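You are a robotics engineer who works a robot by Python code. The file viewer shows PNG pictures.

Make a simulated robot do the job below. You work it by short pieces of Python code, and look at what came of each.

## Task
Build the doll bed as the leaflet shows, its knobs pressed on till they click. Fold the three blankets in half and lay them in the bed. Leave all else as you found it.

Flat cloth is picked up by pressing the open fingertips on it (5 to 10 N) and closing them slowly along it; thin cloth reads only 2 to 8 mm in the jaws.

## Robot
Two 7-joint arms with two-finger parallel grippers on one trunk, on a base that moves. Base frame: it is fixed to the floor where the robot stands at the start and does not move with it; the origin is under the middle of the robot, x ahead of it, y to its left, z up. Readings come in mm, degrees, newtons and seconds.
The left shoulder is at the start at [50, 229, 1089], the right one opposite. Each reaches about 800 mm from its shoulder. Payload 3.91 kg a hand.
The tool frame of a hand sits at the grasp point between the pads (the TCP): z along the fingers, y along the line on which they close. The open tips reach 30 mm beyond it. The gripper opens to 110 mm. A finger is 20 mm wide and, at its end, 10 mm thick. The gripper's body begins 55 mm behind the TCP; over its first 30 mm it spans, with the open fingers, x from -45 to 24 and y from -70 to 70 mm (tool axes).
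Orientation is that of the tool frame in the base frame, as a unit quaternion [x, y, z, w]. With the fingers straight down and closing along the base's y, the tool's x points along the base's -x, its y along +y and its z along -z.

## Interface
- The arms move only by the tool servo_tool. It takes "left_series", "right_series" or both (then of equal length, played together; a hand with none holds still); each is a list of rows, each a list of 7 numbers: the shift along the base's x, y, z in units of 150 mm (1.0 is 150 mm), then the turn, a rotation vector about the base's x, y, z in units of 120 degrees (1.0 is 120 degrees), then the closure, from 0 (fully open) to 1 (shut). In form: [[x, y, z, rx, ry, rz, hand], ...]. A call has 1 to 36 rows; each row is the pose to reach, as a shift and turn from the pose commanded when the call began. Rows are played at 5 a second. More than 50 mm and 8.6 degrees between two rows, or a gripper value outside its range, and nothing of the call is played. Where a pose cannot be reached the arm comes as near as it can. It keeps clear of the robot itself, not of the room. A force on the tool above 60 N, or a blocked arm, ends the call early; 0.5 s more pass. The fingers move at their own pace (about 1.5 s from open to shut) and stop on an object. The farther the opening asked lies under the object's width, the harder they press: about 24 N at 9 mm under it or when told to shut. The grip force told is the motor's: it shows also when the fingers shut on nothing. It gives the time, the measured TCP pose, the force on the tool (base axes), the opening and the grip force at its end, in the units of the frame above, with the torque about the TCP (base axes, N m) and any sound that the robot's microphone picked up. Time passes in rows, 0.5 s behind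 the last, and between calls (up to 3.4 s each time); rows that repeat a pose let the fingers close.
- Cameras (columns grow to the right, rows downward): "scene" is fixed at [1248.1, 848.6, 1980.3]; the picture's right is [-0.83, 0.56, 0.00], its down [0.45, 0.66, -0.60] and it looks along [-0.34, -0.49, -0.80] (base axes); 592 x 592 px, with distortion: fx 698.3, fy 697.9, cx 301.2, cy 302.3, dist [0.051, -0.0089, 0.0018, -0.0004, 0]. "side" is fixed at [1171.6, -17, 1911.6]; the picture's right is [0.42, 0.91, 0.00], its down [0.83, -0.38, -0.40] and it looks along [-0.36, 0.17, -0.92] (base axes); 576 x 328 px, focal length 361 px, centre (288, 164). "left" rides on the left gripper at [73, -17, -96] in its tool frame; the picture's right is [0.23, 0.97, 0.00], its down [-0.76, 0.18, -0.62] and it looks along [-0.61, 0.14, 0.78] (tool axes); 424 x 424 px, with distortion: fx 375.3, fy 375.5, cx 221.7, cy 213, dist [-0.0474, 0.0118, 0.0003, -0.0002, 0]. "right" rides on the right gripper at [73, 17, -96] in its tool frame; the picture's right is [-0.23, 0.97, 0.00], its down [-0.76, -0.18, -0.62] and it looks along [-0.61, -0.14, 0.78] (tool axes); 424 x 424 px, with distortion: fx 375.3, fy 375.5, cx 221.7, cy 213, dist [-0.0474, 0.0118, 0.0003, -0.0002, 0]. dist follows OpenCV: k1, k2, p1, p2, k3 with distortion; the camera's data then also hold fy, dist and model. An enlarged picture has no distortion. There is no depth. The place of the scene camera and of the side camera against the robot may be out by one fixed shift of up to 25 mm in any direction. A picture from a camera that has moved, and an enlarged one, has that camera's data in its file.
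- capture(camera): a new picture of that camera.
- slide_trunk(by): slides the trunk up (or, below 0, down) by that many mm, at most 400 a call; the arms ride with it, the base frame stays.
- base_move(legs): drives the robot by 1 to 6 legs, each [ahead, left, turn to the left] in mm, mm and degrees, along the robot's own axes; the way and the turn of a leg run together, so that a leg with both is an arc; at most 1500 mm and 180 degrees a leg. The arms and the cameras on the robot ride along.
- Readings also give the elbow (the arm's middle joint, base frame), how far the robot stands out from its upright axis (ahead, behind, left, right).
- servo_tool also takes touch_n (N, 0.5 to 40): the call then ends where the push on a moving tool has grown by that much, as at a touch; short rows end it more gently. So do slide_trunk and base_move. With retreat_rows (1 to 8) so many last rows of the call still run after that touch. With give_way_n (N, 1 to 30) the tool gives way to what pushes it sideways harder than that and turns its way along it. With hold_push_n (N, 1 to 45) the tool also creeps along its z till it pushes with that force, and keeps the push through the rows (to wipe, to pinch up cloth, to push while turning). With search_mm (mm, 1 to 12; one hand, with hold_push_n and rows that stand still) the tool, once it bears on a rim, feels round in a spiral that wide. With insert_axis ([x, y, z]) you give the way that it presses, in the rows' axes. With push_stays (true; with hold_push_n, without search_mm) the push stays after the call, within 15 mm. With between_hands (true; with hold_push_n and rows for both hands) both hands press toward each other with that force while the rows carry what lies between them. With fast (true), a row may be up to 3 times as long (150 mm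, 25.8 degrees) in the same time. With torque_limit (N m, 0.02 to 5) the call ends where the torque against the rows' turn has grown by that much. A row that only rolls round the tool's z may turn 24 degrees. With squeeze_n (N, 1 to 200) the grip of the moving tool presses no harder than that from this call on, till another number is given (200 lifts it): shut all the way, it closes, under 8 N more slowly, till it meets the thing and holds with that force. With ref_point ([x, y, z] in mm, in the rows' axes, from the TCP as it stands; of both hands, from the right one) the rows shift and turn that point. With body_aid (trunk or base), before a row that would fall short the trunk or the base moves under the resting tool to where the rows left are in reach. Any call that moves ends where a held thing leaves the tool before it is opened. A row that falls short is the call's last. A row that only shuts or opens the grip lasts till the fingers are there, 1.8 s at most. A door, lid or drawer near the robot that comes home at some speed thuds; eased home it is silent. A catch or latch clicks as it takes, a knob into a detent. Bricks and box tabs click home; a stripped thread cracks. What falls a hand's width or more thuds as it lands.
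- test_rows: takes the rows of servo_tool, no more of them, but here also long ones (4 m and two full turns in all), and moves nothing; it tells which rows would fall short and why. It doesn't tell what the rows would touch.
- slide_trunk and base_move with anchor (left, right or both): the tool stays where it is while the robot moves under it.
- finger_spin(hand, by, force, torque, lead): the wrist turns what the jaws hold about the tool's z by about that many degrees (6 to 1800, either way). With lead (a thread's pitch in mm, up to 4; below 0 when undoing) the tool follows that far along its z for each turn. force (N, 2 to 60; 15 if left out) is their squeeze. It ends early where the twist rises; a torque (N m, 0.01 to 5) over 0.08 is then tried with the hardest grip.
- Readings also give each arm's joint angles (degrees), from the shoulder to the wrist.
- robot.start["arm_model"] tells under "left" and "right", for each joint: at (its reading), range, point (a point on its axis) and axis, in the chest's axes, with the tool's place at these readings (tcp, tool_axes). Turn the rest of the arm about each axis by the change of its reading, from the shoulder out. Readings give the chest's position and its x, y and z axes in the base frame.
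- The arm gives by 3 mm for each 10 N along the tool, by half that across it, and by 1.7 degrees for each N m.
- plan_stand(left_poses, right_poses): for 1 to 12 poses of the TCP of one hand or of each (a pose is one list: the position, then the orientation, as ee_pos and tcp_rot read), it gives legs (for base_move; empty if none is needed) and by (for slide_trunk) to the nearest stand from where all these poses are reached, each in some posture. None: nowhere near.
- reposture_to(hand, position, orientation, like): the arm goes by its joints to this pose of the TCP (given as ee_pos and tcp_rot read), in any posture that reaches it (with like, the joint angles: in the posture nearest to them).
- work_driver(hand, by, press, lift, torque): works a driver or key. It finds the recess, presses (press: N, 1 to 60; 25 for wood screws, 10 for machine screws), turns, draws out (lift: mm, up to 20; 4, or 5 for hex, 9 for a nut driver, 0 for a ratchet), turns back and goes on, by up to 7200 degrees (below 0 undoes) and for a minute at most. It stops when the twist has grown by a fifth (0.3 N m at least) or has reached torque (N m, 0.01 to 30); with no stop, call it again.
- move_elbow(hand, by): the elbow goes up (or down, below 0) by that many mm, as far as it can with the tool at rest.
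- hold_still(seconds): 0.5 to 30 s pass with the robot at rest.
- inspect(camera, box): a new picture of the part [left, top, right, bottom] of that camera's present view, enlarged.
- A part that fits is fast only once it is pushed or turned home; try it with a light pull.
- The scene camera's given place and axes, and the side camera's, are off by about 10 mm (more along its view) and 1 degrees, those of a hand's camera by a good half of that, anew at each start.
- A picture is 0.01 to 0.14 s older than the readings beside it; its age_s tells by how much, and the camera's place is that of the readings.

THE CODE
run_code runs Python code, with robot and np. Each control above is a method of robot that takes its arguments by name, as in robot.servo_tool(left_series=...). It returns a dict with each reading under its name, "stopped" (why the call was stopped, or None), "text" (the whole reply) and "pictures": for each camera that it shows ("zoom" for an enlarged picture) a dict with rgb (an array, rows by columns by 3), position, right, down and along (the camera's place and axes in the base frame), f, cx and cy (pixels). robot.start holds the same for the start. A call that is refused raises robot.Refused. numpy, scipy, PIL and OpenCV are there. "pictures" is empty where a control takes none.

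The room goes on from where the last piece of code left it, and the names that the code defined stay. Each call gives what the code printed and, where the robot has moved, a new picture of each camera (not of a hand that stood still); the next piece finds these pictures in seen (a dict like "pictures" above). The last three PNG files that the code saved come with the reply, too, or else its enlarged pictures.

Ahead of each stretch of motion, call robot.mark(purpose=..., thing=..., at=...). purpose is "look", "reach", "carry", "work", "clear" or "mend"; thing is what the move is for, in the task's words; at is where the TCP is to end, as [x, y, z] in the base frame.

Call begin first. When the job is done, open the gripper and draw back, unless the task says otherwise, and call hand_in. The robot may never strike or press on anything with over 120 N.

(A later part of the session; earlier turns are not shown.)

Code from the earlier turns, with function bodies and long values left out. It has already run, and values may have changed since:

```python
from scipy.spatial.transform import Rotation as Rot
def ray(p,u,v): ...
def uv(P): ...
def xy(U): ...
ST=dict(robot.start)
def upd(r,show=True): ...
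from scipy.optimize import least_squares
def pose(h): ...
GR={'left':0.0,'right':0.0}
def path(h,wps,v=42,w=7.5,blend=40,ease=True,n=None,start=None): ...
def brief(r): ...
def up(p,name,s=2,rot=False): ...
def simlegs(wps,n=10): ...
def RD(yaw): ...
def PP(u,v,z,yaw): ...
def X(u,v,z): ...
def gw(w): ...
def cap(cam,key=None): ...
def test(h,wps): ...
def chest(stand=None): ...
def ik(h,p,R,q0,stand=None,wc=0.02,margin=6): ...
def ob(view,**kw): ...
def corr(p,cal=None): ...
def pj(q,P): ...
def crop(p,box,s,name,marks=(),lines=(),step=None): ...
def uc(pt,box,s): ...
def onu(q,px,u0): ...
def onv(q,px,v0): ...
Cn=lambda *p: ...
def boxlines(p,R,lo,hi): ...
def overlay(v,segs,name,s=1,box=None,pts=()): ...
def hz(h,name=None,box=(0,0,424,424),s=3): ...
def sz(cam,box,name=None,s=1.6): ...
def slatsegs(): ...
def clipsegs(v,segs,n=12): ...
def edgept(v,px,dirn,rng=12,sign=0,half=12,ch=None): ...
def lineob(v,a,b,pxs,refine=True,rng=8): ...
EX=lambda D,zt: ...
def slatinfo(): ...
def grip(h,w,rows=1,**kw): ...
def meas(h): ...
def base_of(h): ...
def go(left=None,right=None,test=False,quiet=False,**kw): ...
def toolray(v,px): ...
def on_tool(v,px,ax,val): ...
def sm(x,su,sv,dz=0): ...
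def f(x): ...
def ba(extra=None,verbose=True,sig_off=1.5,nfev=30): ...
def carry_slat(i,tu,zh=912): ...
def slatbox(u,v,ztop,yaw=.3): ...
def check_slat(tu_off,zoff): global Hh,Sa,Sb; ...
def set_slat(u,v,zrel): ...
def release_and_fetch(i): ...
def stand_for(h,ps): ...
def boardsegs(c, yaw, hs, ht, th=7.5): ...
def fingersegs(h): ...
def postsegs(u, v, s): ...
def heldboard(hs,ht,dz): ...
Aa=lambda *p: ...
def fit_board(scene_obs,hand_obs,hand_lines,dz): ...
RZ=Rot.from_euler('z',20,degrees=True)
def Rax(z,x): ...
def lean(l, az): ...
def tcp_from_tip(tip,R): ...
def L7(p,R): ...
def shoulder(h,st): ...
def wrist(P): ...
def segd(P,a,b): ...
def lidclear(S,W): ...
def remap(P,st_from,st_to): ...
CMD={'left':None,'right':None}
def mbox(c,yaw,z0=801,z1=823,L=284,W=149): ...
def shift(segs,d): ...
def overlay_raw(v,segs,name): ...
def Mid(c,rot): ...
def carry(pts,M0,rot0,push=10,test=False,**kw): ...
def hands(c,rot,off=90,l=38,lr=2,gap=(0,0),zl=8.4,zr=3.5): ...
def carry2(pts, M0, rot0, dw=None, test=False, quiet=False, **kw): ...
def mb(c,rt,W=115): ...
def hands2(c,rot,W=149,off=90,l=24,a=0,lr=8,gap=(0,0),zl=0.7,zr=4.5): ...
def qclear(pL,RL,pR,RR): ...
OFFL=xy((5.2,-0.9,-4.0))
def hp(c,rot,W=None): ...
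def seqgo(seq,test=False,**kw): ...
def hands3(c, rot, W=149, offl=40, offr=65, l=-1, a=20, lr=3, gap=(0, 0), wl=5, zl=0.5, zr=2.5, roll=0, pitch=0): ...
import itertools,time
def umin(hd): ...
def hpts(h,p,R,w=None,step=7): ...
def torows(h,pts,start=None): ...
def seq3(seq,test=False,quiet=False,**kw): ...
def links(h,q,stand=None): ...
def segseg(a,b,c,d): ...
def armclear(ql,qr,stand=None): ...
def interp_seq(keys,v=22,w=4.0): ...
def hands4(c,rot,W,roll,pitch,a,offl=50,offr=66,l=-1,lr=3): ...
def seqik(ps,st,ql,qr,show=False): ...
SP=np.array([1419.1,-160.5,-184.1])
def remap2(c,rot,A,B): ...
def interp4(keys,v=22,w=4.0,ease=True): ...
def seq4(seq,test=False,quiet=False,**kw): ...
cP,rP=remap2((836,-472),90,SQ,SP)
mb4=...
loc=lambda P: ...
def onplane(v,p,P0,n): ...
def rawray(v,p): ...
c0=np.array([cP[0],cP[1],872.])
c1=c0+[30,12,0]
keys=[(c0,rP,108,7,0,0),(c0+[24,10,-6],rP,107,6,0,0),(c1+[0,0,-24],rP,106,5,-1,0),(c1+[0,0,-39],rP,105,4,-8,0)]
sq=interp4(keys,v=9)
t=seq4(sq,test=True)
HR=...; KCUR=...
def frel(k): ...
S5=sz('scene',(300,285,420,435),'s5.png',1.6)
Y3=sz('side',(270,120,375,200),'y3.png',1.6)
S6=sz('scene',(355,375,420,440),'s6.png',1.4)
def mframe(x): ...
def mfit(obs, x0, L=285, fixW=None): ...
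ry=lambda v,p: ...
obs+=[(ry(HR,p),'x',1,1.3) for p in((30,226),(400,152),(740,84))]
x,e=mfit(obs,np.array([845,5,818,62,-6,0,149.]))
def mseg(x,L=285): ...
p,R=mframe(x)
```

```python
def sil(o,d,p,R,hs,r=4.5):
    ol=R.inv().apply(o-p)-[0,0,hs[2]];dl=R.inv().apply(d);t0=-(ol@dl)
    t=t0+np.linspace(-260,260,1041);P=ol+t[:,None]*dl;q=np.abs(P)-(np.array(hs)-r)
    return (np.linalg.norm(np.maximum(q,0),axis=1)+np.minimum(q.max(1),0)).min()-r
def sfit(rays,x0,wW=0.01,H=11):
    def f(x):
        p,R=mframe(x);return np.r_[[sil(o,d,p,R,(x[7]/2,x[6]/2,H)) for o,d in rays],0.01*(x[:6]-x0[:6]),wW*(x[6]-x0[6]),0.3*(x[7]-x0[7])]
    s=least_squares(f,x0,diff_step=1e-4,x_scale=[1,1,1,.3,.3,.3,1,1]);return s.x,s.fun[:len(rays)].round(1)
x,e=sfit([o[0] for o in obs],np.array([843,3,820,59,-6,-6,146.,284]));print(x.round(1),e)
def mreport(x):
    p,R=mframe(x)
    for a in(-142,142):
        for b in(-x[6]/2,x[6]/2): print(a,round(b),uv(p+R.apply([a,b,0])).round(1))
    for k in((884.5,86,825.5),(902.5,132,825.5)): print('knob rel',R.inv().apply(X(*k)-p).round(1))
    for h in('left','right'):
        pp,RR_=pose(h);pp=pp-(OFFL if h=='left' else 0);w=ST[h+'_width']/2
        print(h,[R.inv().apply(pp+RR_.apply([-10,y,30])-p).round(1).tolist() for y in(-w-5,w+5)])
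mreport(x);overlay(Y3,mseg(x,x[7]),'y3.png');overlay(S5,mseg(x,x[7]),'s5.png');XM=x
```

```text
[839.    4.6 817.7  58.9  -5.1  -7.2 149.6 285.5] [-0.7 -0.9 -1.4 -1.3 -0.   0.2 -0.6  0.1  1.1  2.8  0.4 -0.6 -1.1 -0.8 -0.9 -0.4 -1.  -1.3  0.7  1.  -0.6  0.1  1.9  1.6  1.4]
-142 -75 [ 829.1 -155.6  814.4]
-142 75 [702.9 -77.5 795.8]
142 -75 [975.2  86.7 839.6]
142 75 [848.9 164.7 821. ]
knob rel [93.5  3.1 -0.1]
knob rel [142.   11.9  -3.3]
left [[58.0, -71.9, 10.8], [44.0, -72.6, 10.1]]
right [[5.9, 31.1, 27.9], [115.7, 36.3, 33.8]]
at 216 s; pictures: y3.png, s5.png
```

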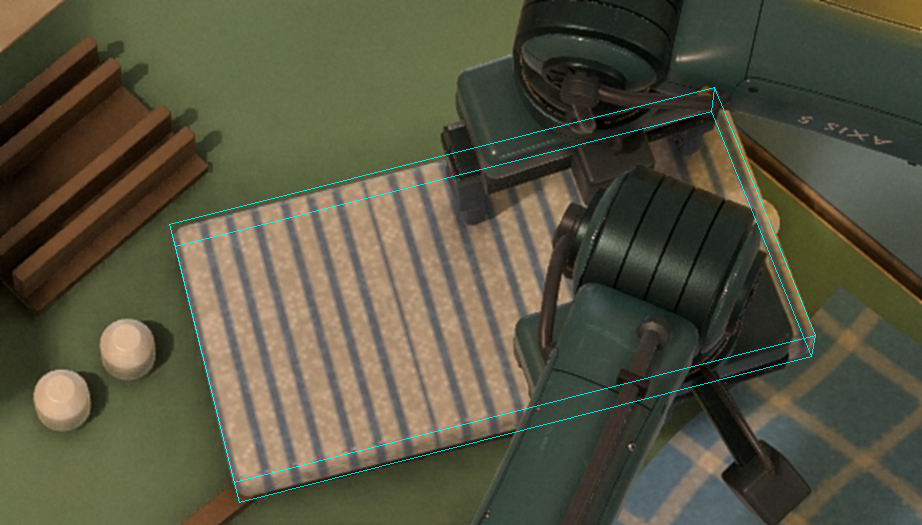

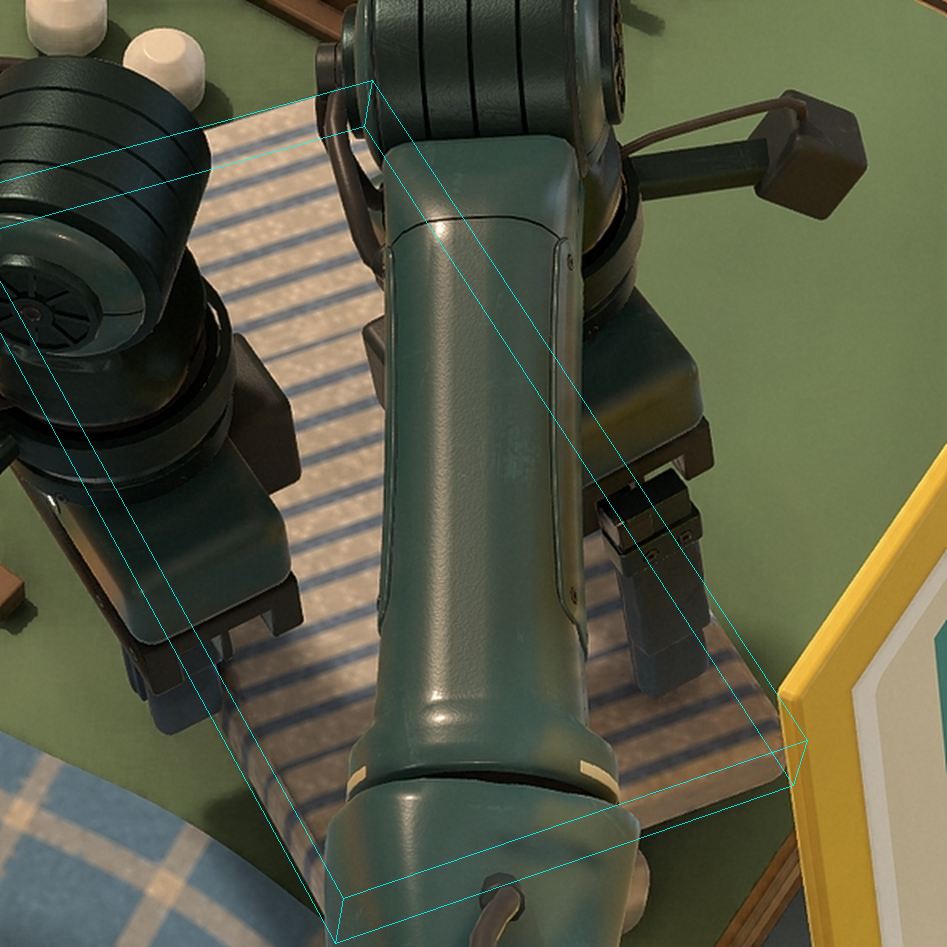

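```python
def hands5(c,rot,W,roll=0,pitch=0,offl=6,offr=20,l=13,lr=3.5,zl=-7.,zr=-14.5):
    Rm=Rot.from_euler('z',rot,degrees=True)*Rot.from_euler('y',pitch,degrees=True)*Rot.from_euler('x',roll,degrees=True);Rw=RZ*Rm*RZ.inv()
    Rr=Rax(lean(lr,-90),[0,1,0]);Rl=Rax(lean(l,-90),[0,-1,0]);t=lambda a:np.tan(np.radians(a))
    tr=np.array(c)+Rm.apply([offr,W/2+1+10+(18-zr)*t(lr),zr])
    tl=np.array(c)+Rm.apply([offl,-W/2-10.2+(4.3-zl)*t(l),zl])
    return (tcp_from_tip(tl,Rw*Rl)+OFFL,Rw*Rl),(tcp_from_tip(tr,Rw*Rr),Rw*Rr)
hands4=hands5
MC=np.array([839,4.6,818.]);MR=58.9
qn=lambda h:np.array(ST[h+'_joint angles'])
print(seqik([(MC,MR,165,0,0),(MC,MR,108,0,0)],None,qn('left'),qn('right'),True)[:3])
res=[]
for ro in (4,7):
  P2=[((832,-498.5,897),90,108,ro,0),((832,-498.5,897),90,152,ro,0)]
  for v0,hd in itertools.product((-310,-335,-360),(-146,-151,-156,-161)):
    st=(umin(hd)+4,v0,hd,1100)
    w,mq,mc,ql,qr=seqik(P2,st,qn('left'),qn('right'));d=np.array([1186-st[0],-628-v0]);ah=d@[np.cos(np.radians(hd)),np.sin(np.radians(hd))]
    res.append((w,-mq,mc,ro,st,round(ah),np.round(ql),np.round(qr)))
res.sort(key=lambda x:(round(x[0]),x[1]))
for r in res[:10]: print(r)
```

```text
[839.   5. 818.] [ 59. 165.   0.   0.] L [ 84.   2. -91.  76.  74. -79.  48.] 0.0 R [ 85.   3. -89.  16. -95.  83.  40.] 0.0 [144, 227, 144, 208]
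   [839.   5. 818.] [ 59. 108.   0.   0.] L [ 83.  -3. -90.  66.  75. -78.  43.] 0.0 R [ 88.  13. -99.  41. -87.  81.  54.] 0.0 [139, 170, 138, 151]
(np.float64(0.0), 16, 138)
(np.float64(0.0), -55, 152, 7, (1434.45, -360, -146, 1100), 356, array([ 88., -11., -90.,  66.,  74., -75.,  45.]), array([  96.,   31., -101.,   55.,  -90.,   81.,   59.]))
(np.float64(0.0), -51, 149, 4, (1434.45, -360, -146, 1100), 356, array([ 89., -12., -90.,  62.,  78., -77.,  42.]), array([  97.,   29., -105.,   51.,  -84.,   81.,   56.]))
(np.float64(0.0), -49, 152, 7, (1434.45, -335, -146, 1100), 370, array([ 88.,  -7., -90.,  67.,  74., -74.,  43.]), array([  96.,   25., -103.,   49.,  -88.,   80.,   58.]))
(np.float64(0.0), -46, 148, 7, (1432.325, -360, -151, 1100), 345, array([ 88.,  -3., -90.,  73.,  73., -76.,  49.]), array([  95.,   21., -101.,   46.,  -89.,   81.,   55.]))
(np.float64(0.0), -44, 148, 4, (1434.45, -335, -146, 1100), 370, array([ 89.,  -9., -90.,  63.,  78., -76.,  40.]), array([  96.,   23., -105.,   44.,  -83.,   81.,   54.]))
(np.float64(0.0), -41, 144, 4, (1432.325, -360, -151, 1100), 345, array([ 89.,  -5., -90.,  70.,  76., -78.,  47.]), array([  96.,   18., -105.,   41.,  -82.,   81.,   51.]))
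(np.float64(0.0), -41, 151, 7, (1434.45, -310, -146, 1100), 384, array([ 88.,  -4., -90.,  68.,  75., -74.,  40.]), array([  96.,   19., -103.,   41.,  -86.,   80.,   56.]))
(np.float64(0.0), -38, 147, 7, (1432.325, -335, -151, 1100), 357, array([ 88.,   0., -90.,  75.,  73., -75.,  47.]), array([  95.,   15., -101.,   38.,  -88.,   81.,   53.]))
(np.float64(0.0), -35, 146, 4, (1434.45, -310, -146, 1100), 384, array([ 89.,  -6., -90.,  64.,  79., -76.,  38.]), array([  96.,   17., -107.,   35.,  -80.,   81.,   51.]))
(np.float64(0.0), -34, 143, 7, (1430.2, -360, -156, 1100), 332, array([ 88.,   4., -90.,  80.,  72., -77.,  54.]), array([  94.,    9., -100.,   34.,  -88.,   81.,   49.]))
at 216 s; pictures: none, as the robot has not moved
```

```python
def hands5(c,rot,W,roll=0,pitch=0,offl=6,offr=20,l=13,lr=5,zl=-7.,zr=-14.5):
    Rm=Rot.from_euler('z',rot,degrees=True)*Rot.from_euler('y',pitch,degrees=True)*Rot.from_euler('x',roll,degrees=True);Rw=RZ*Rm*RZ.inv()
    Rr=Rax(lean(lr,-90),[0,1,0]);Rl=Rax(lean(l,-90),[0,-1,0]);t=lambda a:np.tan(np.radians(a))
    tr=np.array(c)+Rm.apply([offr,W/2+1+10+(18-zr)*t(lr),zr])
    tl=np.array(c)+Rm.apply([offl,-W/2-10.2+(4.3-zl)*t(l),zl])
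    return (tcp_from_tip(tl,Rw*Rl)+OFFL,Rw*Rl),(tcp_from_tip(tr,Rw*Rr),Rw*Rr)
hands4=hands5
(pL,RL),(pR,RR)=hands5(MC,MR,163);nrm=xy(Rot.from_euler('z',MR,degrees=True).apply([0,1,0]))
CMD['left']=CMD['right']=None
pl,Rl=pose('left');pr,Rr=pose('right')
r_=path('right',[(pr+[0,0,13]+nrm*3,None,None),(pR+[0,0,52],RR,None)],n=7,blend=8)
l=path('left',[(pl-nrm*11,None,None),(pL+[0,0,14]-nrm*3,RL,None)],n=7,blend=8)
t=go(left=l+[(pL,RL,GR['left'])],right=r_+[(pR,RR,GR['right'])],test=True)
if 'every row' in t['text']:
    robot.mark(purpose='mend',thing='mattress',at=[float(x) for x in pR])
    go(left=l,right=r_)
    S5=sz('scene',(300,285,420,435),'s5.png',1.6)
    Y3=sz('side',(270,120,375,200),'y3.png',1.6)
    HR=hz('right','hr.png',s=2)
```

```text
8 every row is in reach
t=217.5 stopped=None
 left uv[931.  -42.6 850.1] zax[-0.19, 0.118, -0.975] yax[-0.52, -0.854, -0.002] F[-0.  -0.1  0. ] T[-0.01, 0.01, 0.02] w4.1 gf0.0 q[ 88   2 -95  77  80 -76  49] elb[1046.2 -354.1 1061.2]
 right uv[770.5  69.1 884.1] zax[-0.068, 0.048, -0.997] yax[0.521, 0.854, 0.006] F[ 0.   0.1 -0.1] T[-0.02, 0.0, 0.0] w100.1 gf0.1 q[  85    6  -67   26 -116   92   44] elb[1079.4  111.7 1053.1]
 base uv[1419.1 -160.5] hd -184.1 chest z 1071
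 left joints allow a turn about the tool's z of: [220.0, -150.0] | right joints allow a turn about the tool's z of: [130.0, -210.0] | stops so far: 1
at 218 s; pictures: scene, right, left, side, s5.png, y3.png, hr.png
```

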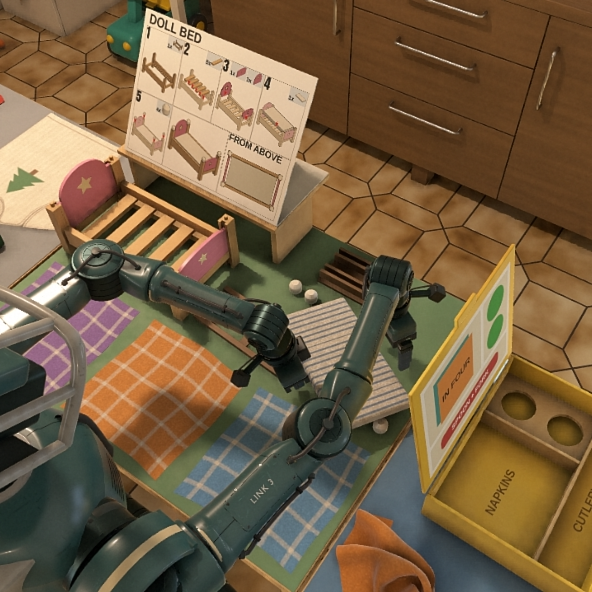

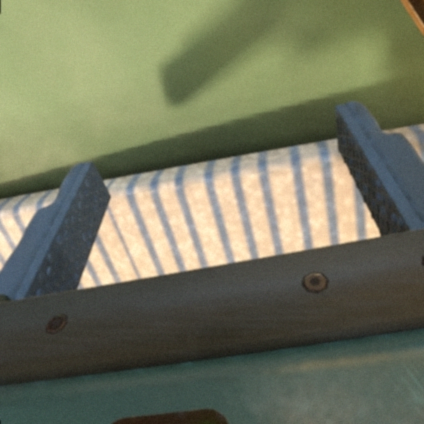

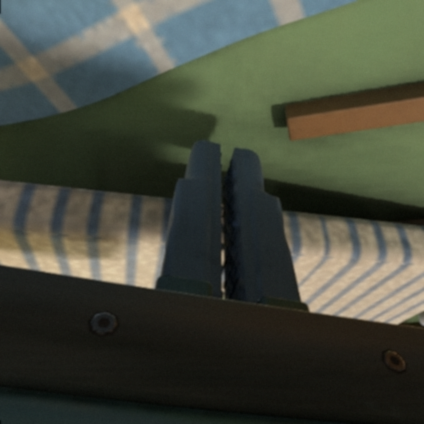

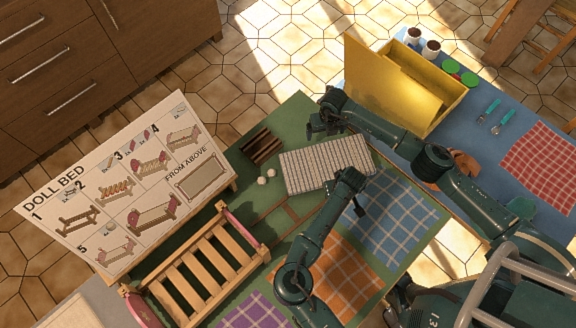

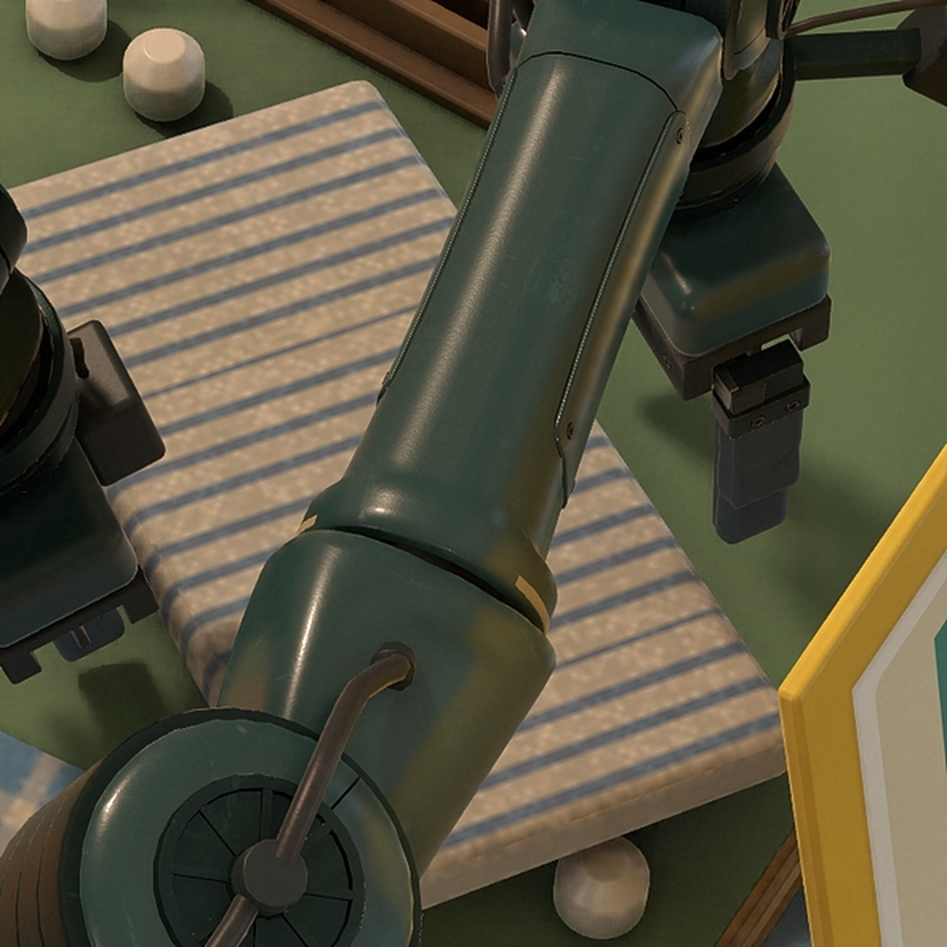

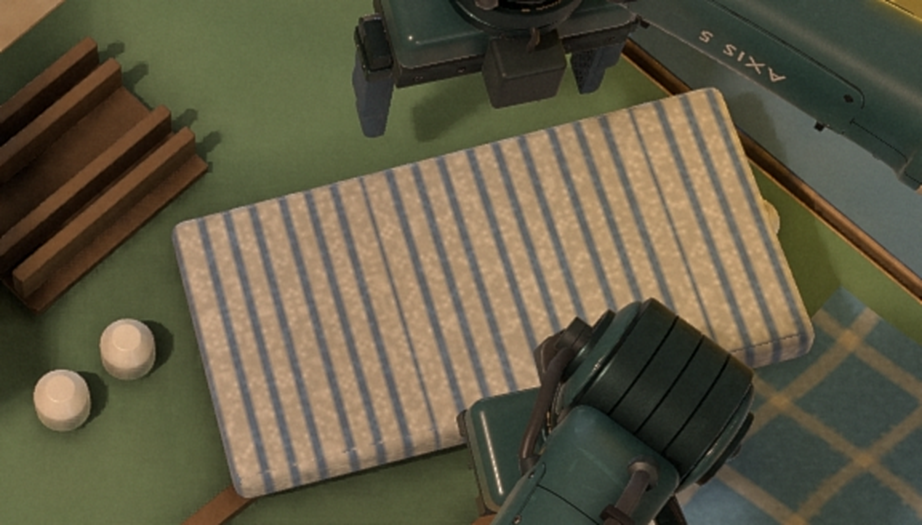

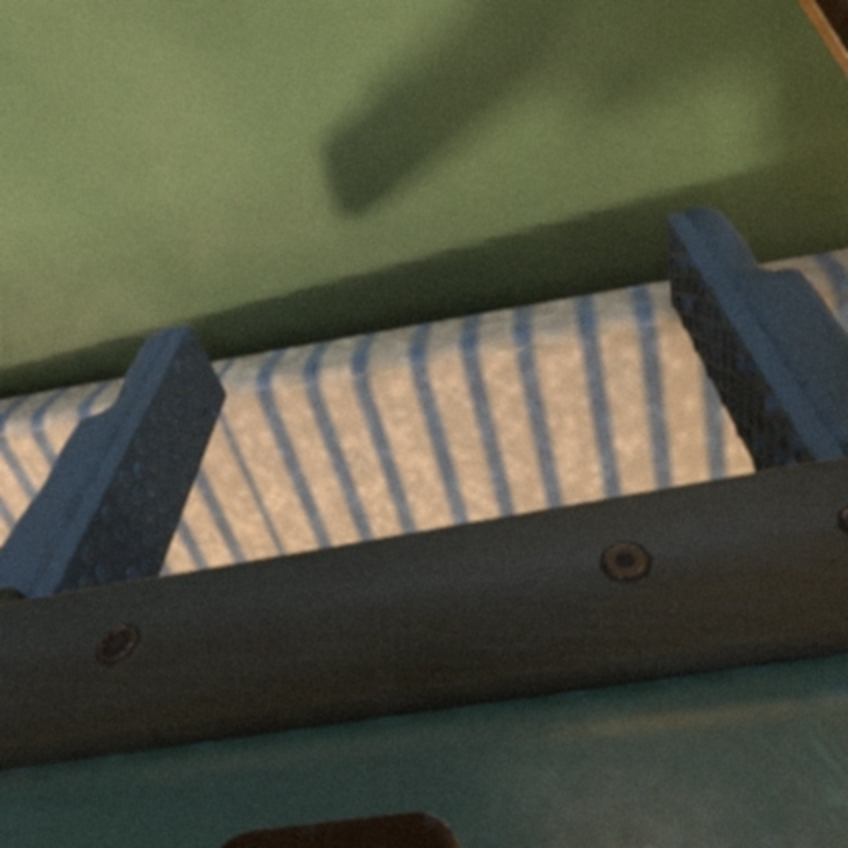

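```python
rays=[ry(Y3,p) for p in((200,217),(440,155),(690,92),(177,255),(203,365),(229,470),(270,492),(440,450),(780,361),(728,112),(752,175),(806,318))]
rays+=[ry(S5,p) for p in((30,181),(200,126),(345,82),(388,105),(450,200),(610,440),(770,678),(440,904),(540,866),(760,783),(165,625),(205,697))]
rays+=[ry(HR,p) for p in((30,395),(400,326),(650,284))]
x,e=sfit(rays,np.array([839,4.6,818,59,-5,-3,149.,284]));print(x.round(1),e);mreport(x);XM=x
A1=sz('scene',(280,365,330,410),None,1.4);overlay(A1,shift(fingersegs('left'),-OFFL),'a1.png')
overlay(S5,mseg(x,x[7])+fingersegs('right'),'s5.png')
```

```text
[837.8   5.  818.2  59.   -5.3  -5.3 150.6 287.2] [-0.4 -0.  -0.4 -1.1 -0.2  0.1 -0.3  0.5 -0.2  1.3  0.7 -0.6 -0.2  1.   1.1 -0.5 -0.8 -0.6 -0.1  0.1 -0.3 -1.  -0.  -0.   0.7  1.4  0.6]
-142 -75 [ 829.  -155.4  812.1]
-142 75 [701.1 -77.1 798.3]
142 -75 [974.6  87.1 838.2]
142 75 [846.6 165.4 824.4]
knob rel [93.8  1.8 -1.2]
knob rel [142.2  10.4  -4.9]
left [[13.2, -83.4, 0.0], [-0.8, -83.4, 1.3]]
right [[-31.2, 79.8, 45.4], [78.5, 79.9, 35.9]]
at 218 s; pictures: a1.png, s5.png
```

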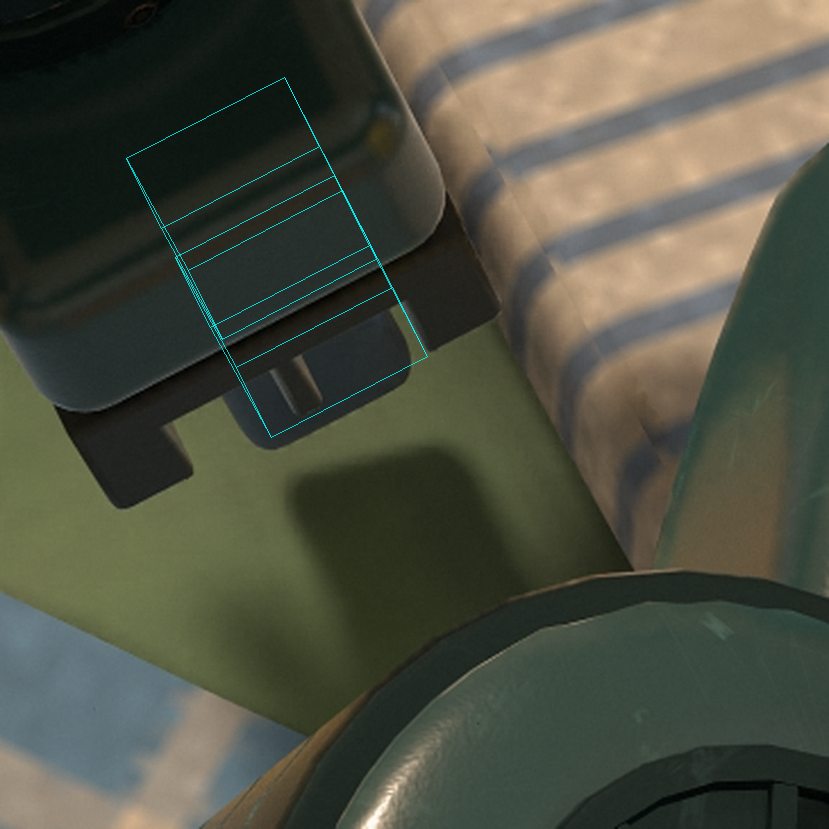

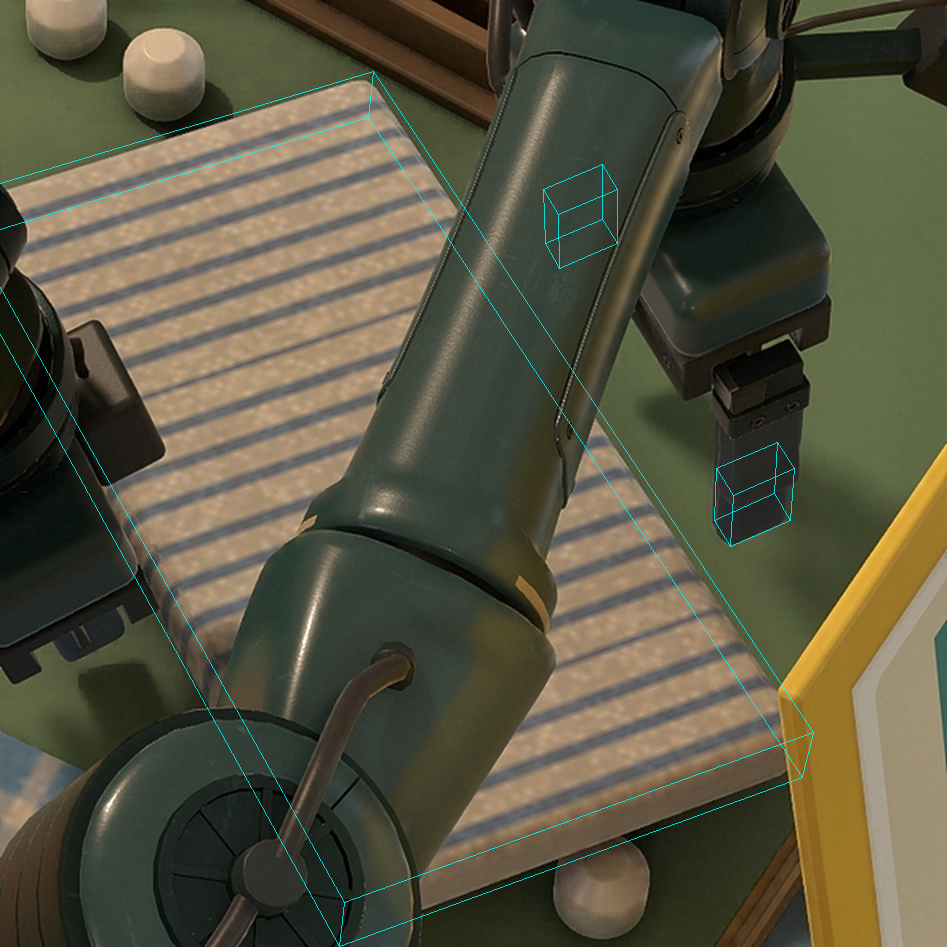

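```python
MC=np.array([838,4.9,818.]);MR=59.0
(pL,RL),(pR,RR)=hands5(MC,MR,161)
l=path('left',[(pL,RL,None)],n=4);r_=path('right',[(pR,RR,None)],n=4)
r=go(left=l,right=r_,touch_n=8)
if not r['stopped']:
    CMD['left']=CMD['right']=None
    sq=[(MC,MR,W,0,0) for W in (155,148,141,134,128,122,117,114,113)]+[(MC+[0,0,dz],MR,W,0,0) for dz,W in((2,112.5),(7,112),(16,111.5),(27,111),(36,110.5),(40,110))]
    t=seq4(sq,test=True)
    if 'every row' in t['text']:
        robot.mark(purpose='carry',thing='mattress',at=[float(x) for x in hands5((832,-498.5,897),90,110)[1][0]])
        seq4(sq);KCUR=sq[-1];frel(KCUR)
S5=sz('scene',(300,285,420,435),'s5.png',1.6)
Y3=sz('side',(270,110,375,190),'y3.png',1.6)
HR=hz('right','hr.png',s=2);HL=hz('left',None,s=2)
```

```text
t=220.1 stopped=None
 left uv[927.9 -39.7 835.8] zax[-0.191, 0.117, -0.975] yax[-0.511, -0.859, -0.003] F[-0.3  0.   0.2] T[-0.02, -0.03, 0.02] w4.1 gf0.0 q[ 87   1 -95  75  79 -75  49] elb[1046.3 -350.1 1053.1]
 right uv[769.5  70.2 833.3] zax[-0.076, 0.045, -0.996] yax[0.514, 0.858, -0.0] F[ 0.1  0.1 -0.4] T[-0.01, 0.01, 0.0] w100.1 gf0.0 q[  81    6  -68   24 -116   86   43] elb[1081.2  107.9 1028.9]
 base uv[1419.1 -160.5] hd -184.1 chest z 1071
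 left joints allow a turn about the tool's z of: [220.0, -150.0] | right joints allow a turn about the tool's z of: [130.0, -210.0] | stops so far: 1
15 every row is in reach
t=223.4 stopped=None
 left uv[907.3 -26.6 875.5] zax[-0.193, 0.107, -0.975] yax[-0.512, -0.859, 0.007] F[ 3.3 -2.  -0.9] T[-0.02, -0.05, 0.03] w4.1 gf0.0 q[ 90  -2 -92  67  81 -79  44] elb[1048.7 -328.4 1070. ]
 right uv[790.6  57.4 873.5] zax[-0.076, 0.045, -0.996] yax[0.517, 0.856, -0.001] F[-3.2  1.9 -0.1] T[-0.01, 0.01, -0.09] w100.3 gf0.2 q[  80   13  -64   43 -118   95   53] elb[1087.9  144.6 1026.8]
 base uv[1419.1 -160.5] hd -184.1 chest z 1072
 left joints allow a turn about the tool's z of: [210.0, -130.0] | right joints allow a turn about the tool's z of: [120.0, -220.0] | stops so far: 1
F rel L [ 0.  -3.9 -0.9] R [-0.   3.8 -0.1] Tz R [ 0.   0.  -0.1]
at 223 s; pictures: scene, right, left, side, s5.png, y3.png, hr.png
```

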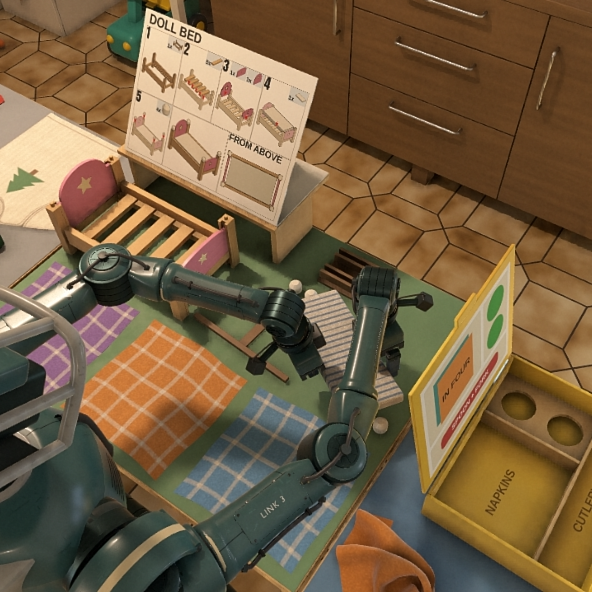

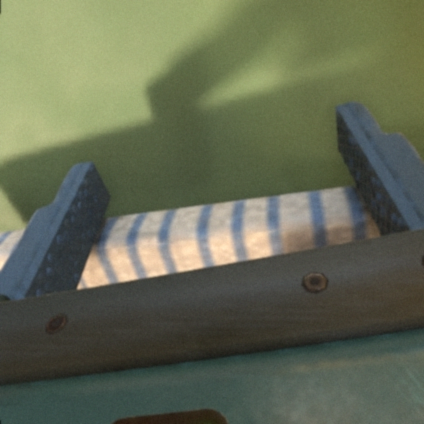

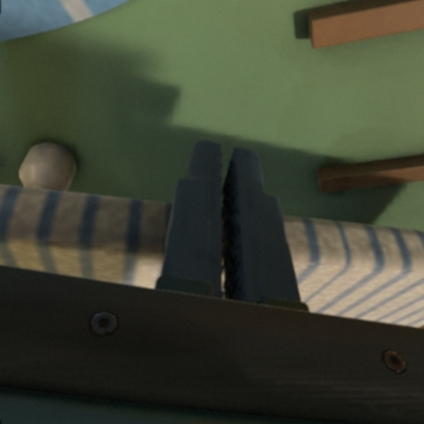

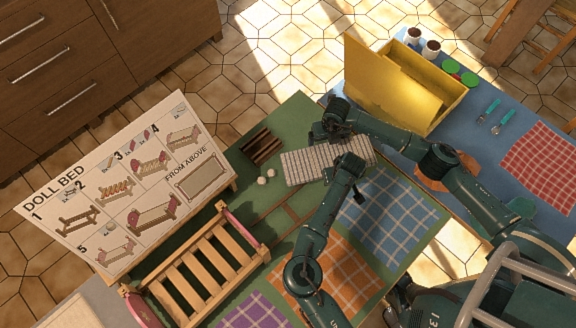

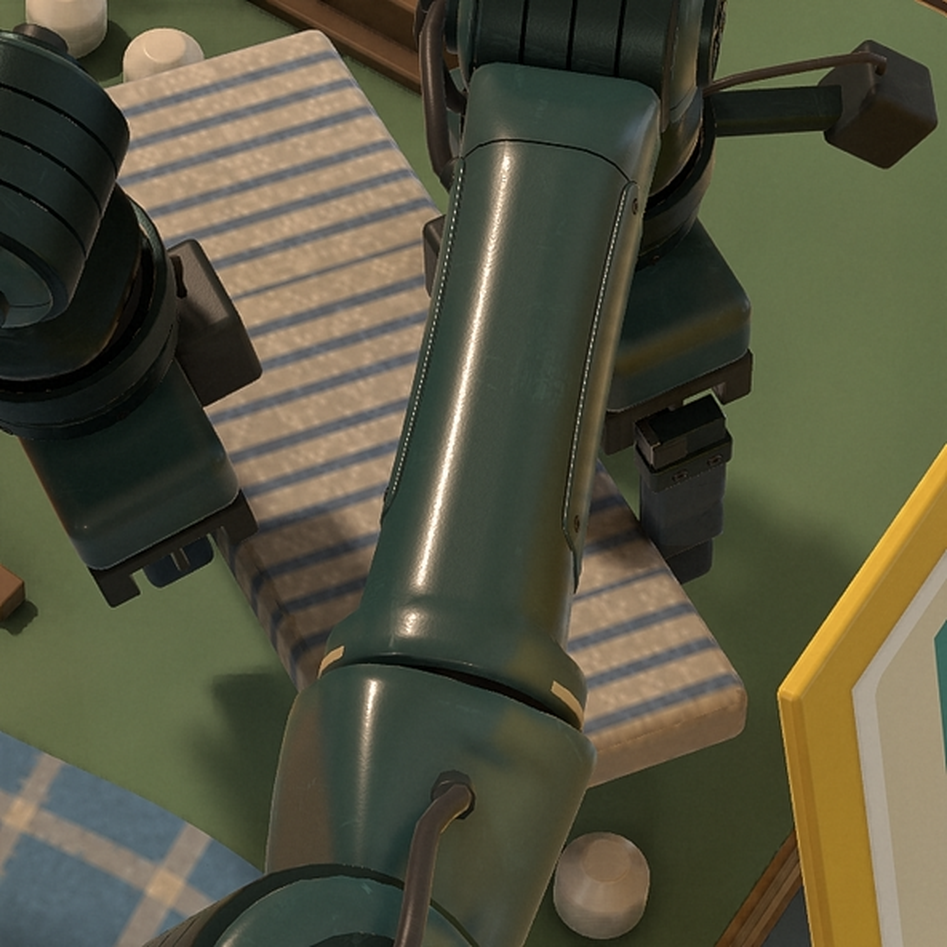

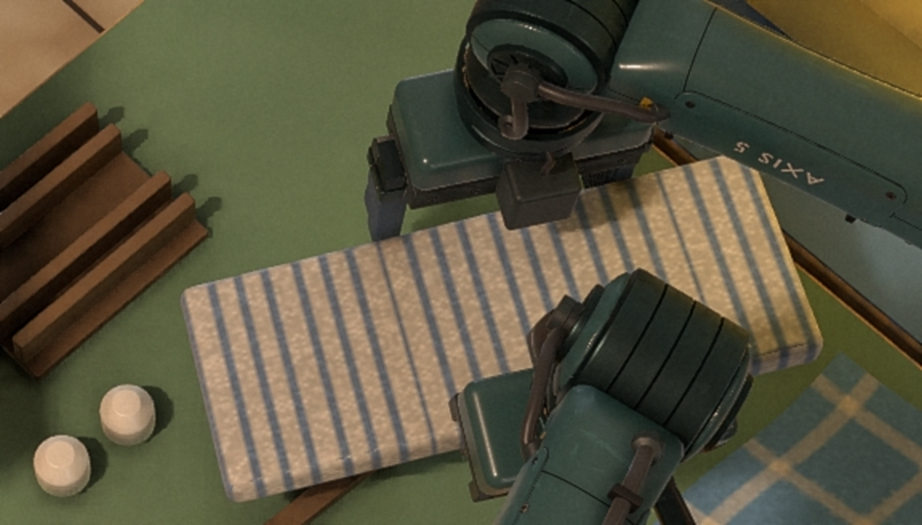

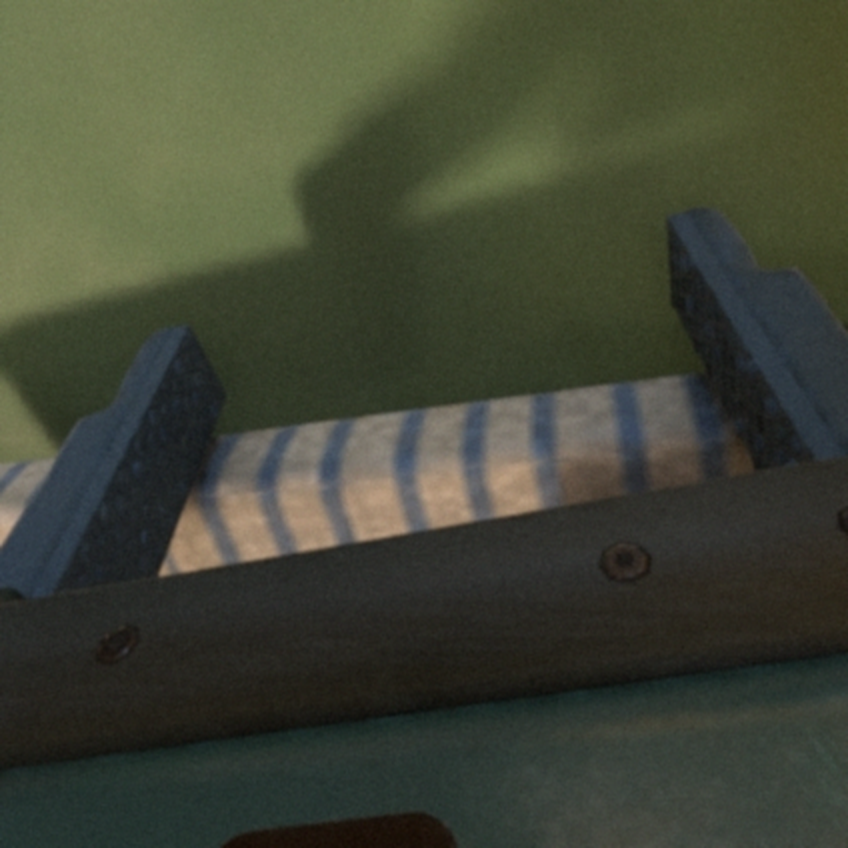

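```python
rays=[ry(Y3,p) for p in((200,284),(370,243),(490,213),(660,171),(184,310),(205,400),(224,485),(260,497),(450,452),(790,366),(765,185),(795,262),(820,335))]
rays+=[ry(S5,p) for p in((115,86),(290,35),(340,58),(430,195),(690,600),(735,670),(600,783),(730,739),(240,580),(290,675))]
rays+=[ry(HR,p) for p in((30,461),(240,433),(450,405),(680,376))]
x,e=sfit(rays,np.array([838,5,858,59,-5,-3,110.,292]));print(x.round(1),e);mreport(x);XM=x
legs,tr=simlegs([(1436,-255,-170),(1433,-335,-153)]);print(legs);print(tr[::3].round(0))
for b in tr[::2]:
    c,r_=remap2(x[:2],x[3],SP,b);Rm=Rot.from_euler('z',r_,degrees=True)
    print(np.round(b),np.round(c),round(r_),'far corners',[(np.array(c)+Rm.apply([-146,s*55,0])[:2]).round().tolist() for s in(-1,1)])
```

```text
[840.3   4.6 856.4  58.2  -6.   -7.7 114.2 287.5] [ 0.1 -0.4 -0.3 -0.3 -1.  -0.9 -0.4 -0.2  0.7 -0.1  1.7  1.2 -0.7  0.1  2.4 -0.9 -0.5 -0.9 -0.9 -1.1 -1.8 -0.6  0.2  0.7  1.   1.2  1.1]
-142 -57 [ 813.6 -146.   849.1]
-142 57 [718.3 -85.  833.9]
142 -57 [962.3  94.1 878.9]
142 57 [867.  155.1 863.6]
knob rel [ 88.8  10.7 -39.3]
knob rel [137.1  20.2 -43.2]
left [[12.9, -50.8, -12.3], [-1.1, -51.3, -10.8]]
right [[-37.6, 62.9, -1.3], [72.1, 65.6, -12.7]]
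[[-12.071372548483584, 95.45294904152982, 14.099999999999994], [28.333158069043677, 75.18947773546113, 17.0]]
[[1420. -170. -183.]
 [1423. -199. -178.]
 [1428. -227. -174.]
 [1436. -255. -170.]
 [1433. -279. -165.]
 [1431. -303. -160.]
 [1432. -327. -155.]]
[1420. -170. -183.] [837. -19.] 60 far corners [[811.0, -173.0], [716.0, -118.0]]
[1422. -189. -180.] [832. -67.] 62 far corners [[814.0, -222.0], [716.0, -171.0]]
[1425. -208. -177.] [ 830. -116.] 65 far corners [[819.0, -271.0], [719.0, -225.0]]
[1428. -227. -174.] [ 830. -164.] 68 far corners [[827.0, -320.0], [724.0, -279.0]]
[1433. -246. -171.] [ 832. -212.] 71 far corners [[837.0, -368.0], [733.0, -332.0]]
[1435. -263. -168.] [ 833. -262.] 74 far corners [[845.0, -417.0], [740.0, -387.0]]
[1433. -279. -165.] [ 832. -313.] 77 far corners [[854.0, -468.0], [746.0, -444.0]]
[1432. -295. -162.] [ 834. -365.] 81 far corners [[865.0, -518.0], [756.0, -500.0]]
[1431. -311. -158.] [ 839. -416.] 84 far corners [[879.0, -567.0], [769.0, -556.0]]
[1432. -327. -155.] [ 847. -467.] 88 far corners [[896.0, -615.0], [786.0, -611.0]]
at 223 s; pictures: none, as the robot has not moved
```

```python
def kframe(k): return X(*k[0]),RZ*Rot.from_euler('z',k[1],degrees=True)*Rot.from_euler('y',k[4],degrees=True)*Rot.from_euler('x',k[3],degrees=True)
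pk,Rk=kframe(KCUR);pm,Rm_=mframe(XM);REL=(Rk.inv().apply(pm-pk),Rk.inv()*Rm_)
def mseg_k(k,W=None):
    pk,Rk=kframe(k);W=W or k[2]+3;return boxlines(pk+Rk.apply(REL[0]),Rk*REL[1],(-143.5,-W/2,0),(143.5,W/2,22))
def interp5(keys,v=22,w=4.0):
    return [k[:5] for k in interp4([tuple(k)+(0,) for k in keys],v,w)]
keys=[KCUR,((837,14,900),59,109.5,3,1),((834,32,972),59,109,6,2)]
sq=interp5(keys,v=20)
print(len(sq),min(uv(p)[2] for s in mseg_k(sq[-1]) for p in s),[uv(h[0]) for h in hands5(*sq[-1])])
t=seq4(sq,test=True)
if 'every row' in t['text']:
    seq4(sq);KCUR=sq[-1];frel(KCUR)
    Y3=sz('side',(260,100,385,200),None,1.6);overlay(Y3,mseg_k(KCUR),'y3.png')
    HR=hz('right',None,s=2);overlay(HR,mseg_k(KCUR),'hr.png')
```

```text
9 958.6870252835479 [array([903.2,   0.2, 982.7]), array([790. ,  82.6, 993.5])]
9 every row is in reach
t=225.6 stopped=None
 left uv[904.1   0.1 981.6] zax[-0.295, 0.133, -0.946] yax[-0.513, -0.857, 0.04] F[ 2.9 -2.9 -1.3] T[-0.02, -0.01, 0.05] w4.1 gf0.3 q[100  -7 -87  63  83 -84  43] elb[1058.6 -307.6 1125. ]
 right uv[789.2  83.5 993.4] zax[-0.179, 0.068, -0.981] yax[0.516, 0.856, -0.035] F[-2.6  2.4  0.5] T[0.01, 0.0, 0.05] w100.3 gf0.7 q[  90   17  -62   48 -117  102   53] elb[1091.   167.1 1082.1]
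 base uv[1419.1 -160.5] hd -184.1 chest z 1071
 left joints allow a turn about the tool's z of: [210.0, -130.0] | right joints allow a turn about the tool's z of: [120.0, -220.0] | stops so far: 1
F rel L [-0.9 -4.1 -0.9] R [0.7 3.5 0.2] Tz R [ 0.  -0.   0.1]
at 226 s; pictures: scene, right, left, side, y3.png, hr.png
```

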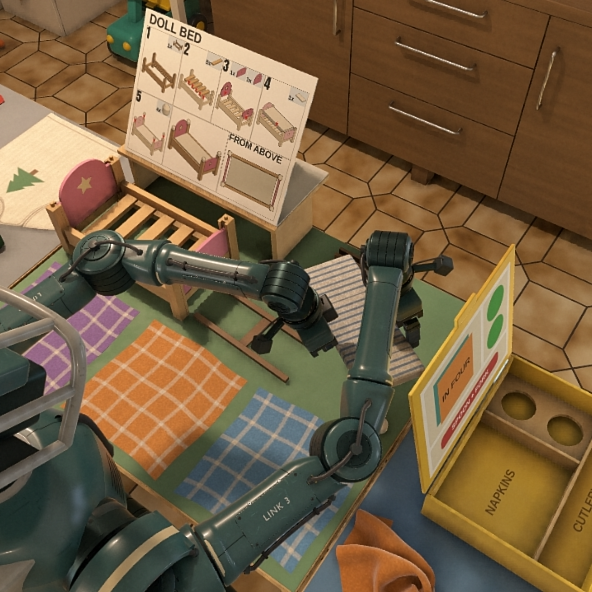

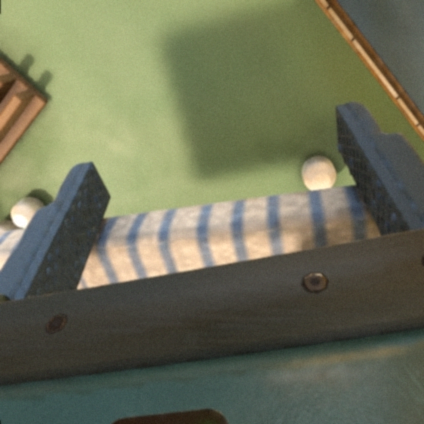

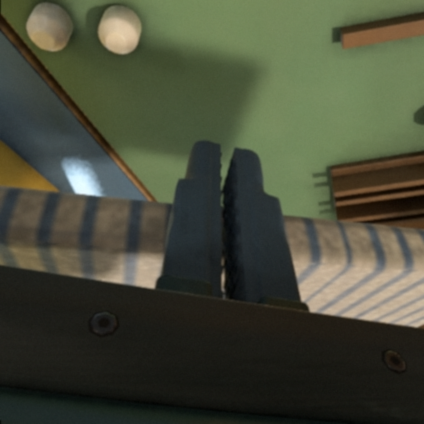

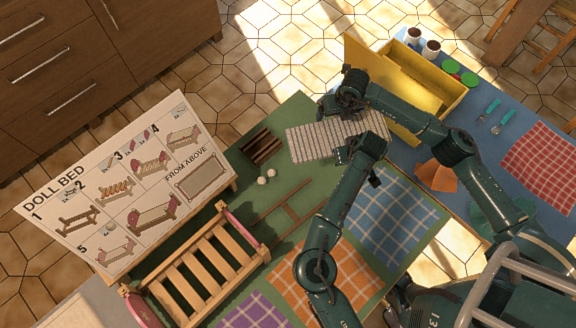

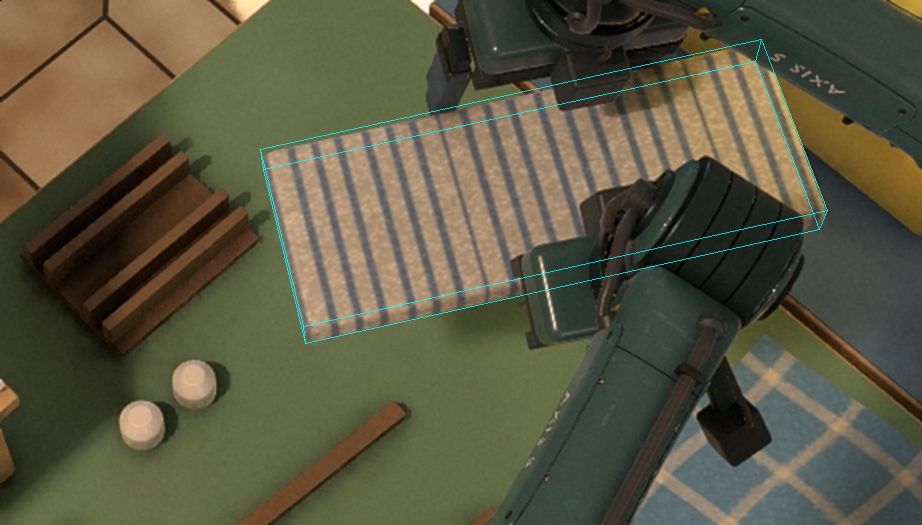

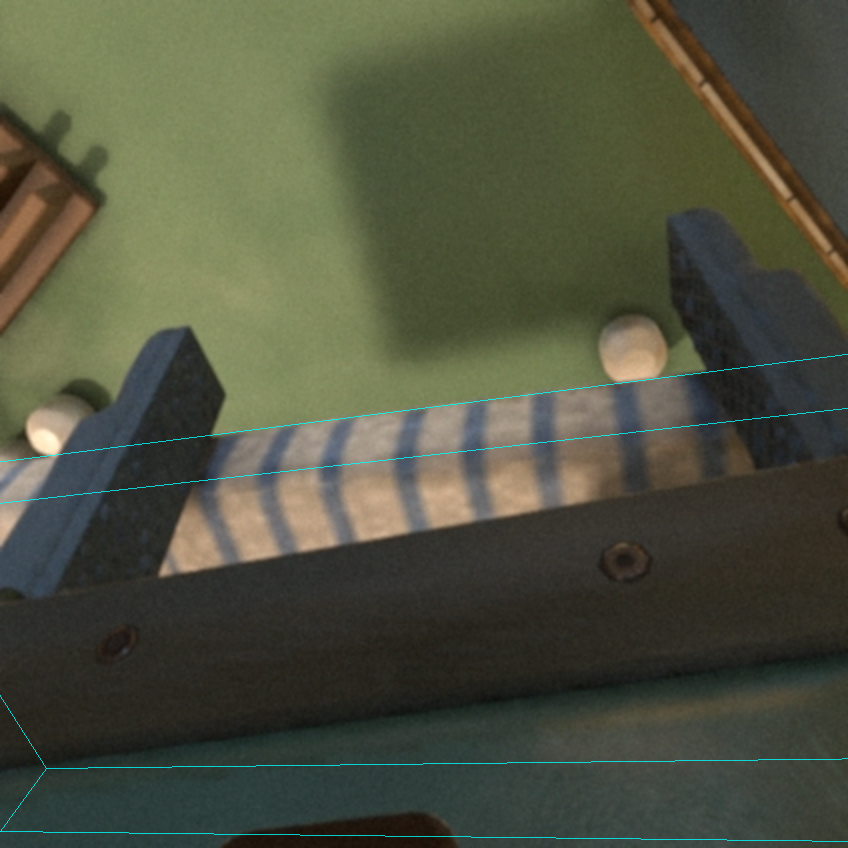

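```python
k=KCUR
seq4([(np.array(k[0])+[0,0,dz],)+tuple(k[1:]) for dz in(5,13,18)],quiet=True);KCUR=(np.array(k[0])+[0,0,18],)+tuple(k[1:])
def basenow():
    b=ST['robot x, y, heading'];p=uv([b[0],b[1],0]);return np.array([p[0],p[1],b[2]-20])
B0=basenow()
legs,tr=simlegs([(1436,-255,-170),(1434,-333,-152.5)])
pk,Rk=kframe(KCUR);cm=uv(pk+Rk.apply(REL[0]))
print(remap2(cm,KCUR[1]-0.8,B0,tr[-1]))
r=robot.base_move(legs=legs);upd(r,False);brief(r)
B1=basenow();c,rt=remap2(KCUR[0],KCUR[1],B0,B1);KCUR=(np.array([c[0],c[1],KCUR[0][2]]),rt)+tuple(KCUR[2:]);print(KCUR)
OFFL=Rot.from_euler('z',B1[2]-B0[2],degrees=True).apply(OFFL)
CMD['left']=CMD['right']=None
print([uv(hands5(*KCUR)[i][0]-pose(h)[0]).round(1) for i,h in enumerate(('left','right'))]);frel(KCUR)
Y3=sz('side',(110,180,290,328),None,1.6);overlay(Y3,mseg_k(KCUR),'y3.png')
S5=sz('scene',(40,110,270,330),None,1.6);overlay(S5,mseg_k(KCUR),'s5.png')
HR=hz('right',None,s=2);overlay(HR,mseg_k(KCUR),'hr.png')
```

```text
((np.float64(836.7443830260711), np.float64(-474.7433704496489)), np.float64(89.8))
t=234.2 stopped=None
 left uv[ 911.1 -462.3 1000.1] zax[-0.324, -0.039, -0.945] yax[0.004, -0.999, 0.04] F[ 3.4 -0.8 -1.3] T[0.03, -0.07, 0.05] w4.1 gf0.1 q[102  -7 -85  62  84 -86  42] elb[1202.9 -642.1 1134. ]
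 right uv[ 770.  -450.  1011.9] zax[-0.188, -0.033, -0.982] yax[-0.002, 0.999, -0.034] F[-3.1  0.6  0.3] T[-0.01, 0.05, 0.01] w100.3 gf0.4 q[  92   16  -62   46 -117  104   52] elb[ 986.5 -228.1 1093.9]
 base uv[1434.5 -329. ] hd -152.9 chest z 1071
 stops so far: 1
(array([ 834.3, -467.4,  990. ]), np.float64(90.19999999999999), np.float64(109.0), np.float64(5.999999999999999), np.float64(2.0))
[array([-1.1,  3.6,  0.6]), array([ 0.4,  3.2, -0.4])]
F rel L [-0.8 -3.5 -1. ] R [ 0.6  3.1 -0. ] Tz R [ 0.1 -0.   0. ]
at 234 s; pictures: scene, right, left, side, y3.png, s5.png, hr.png
```

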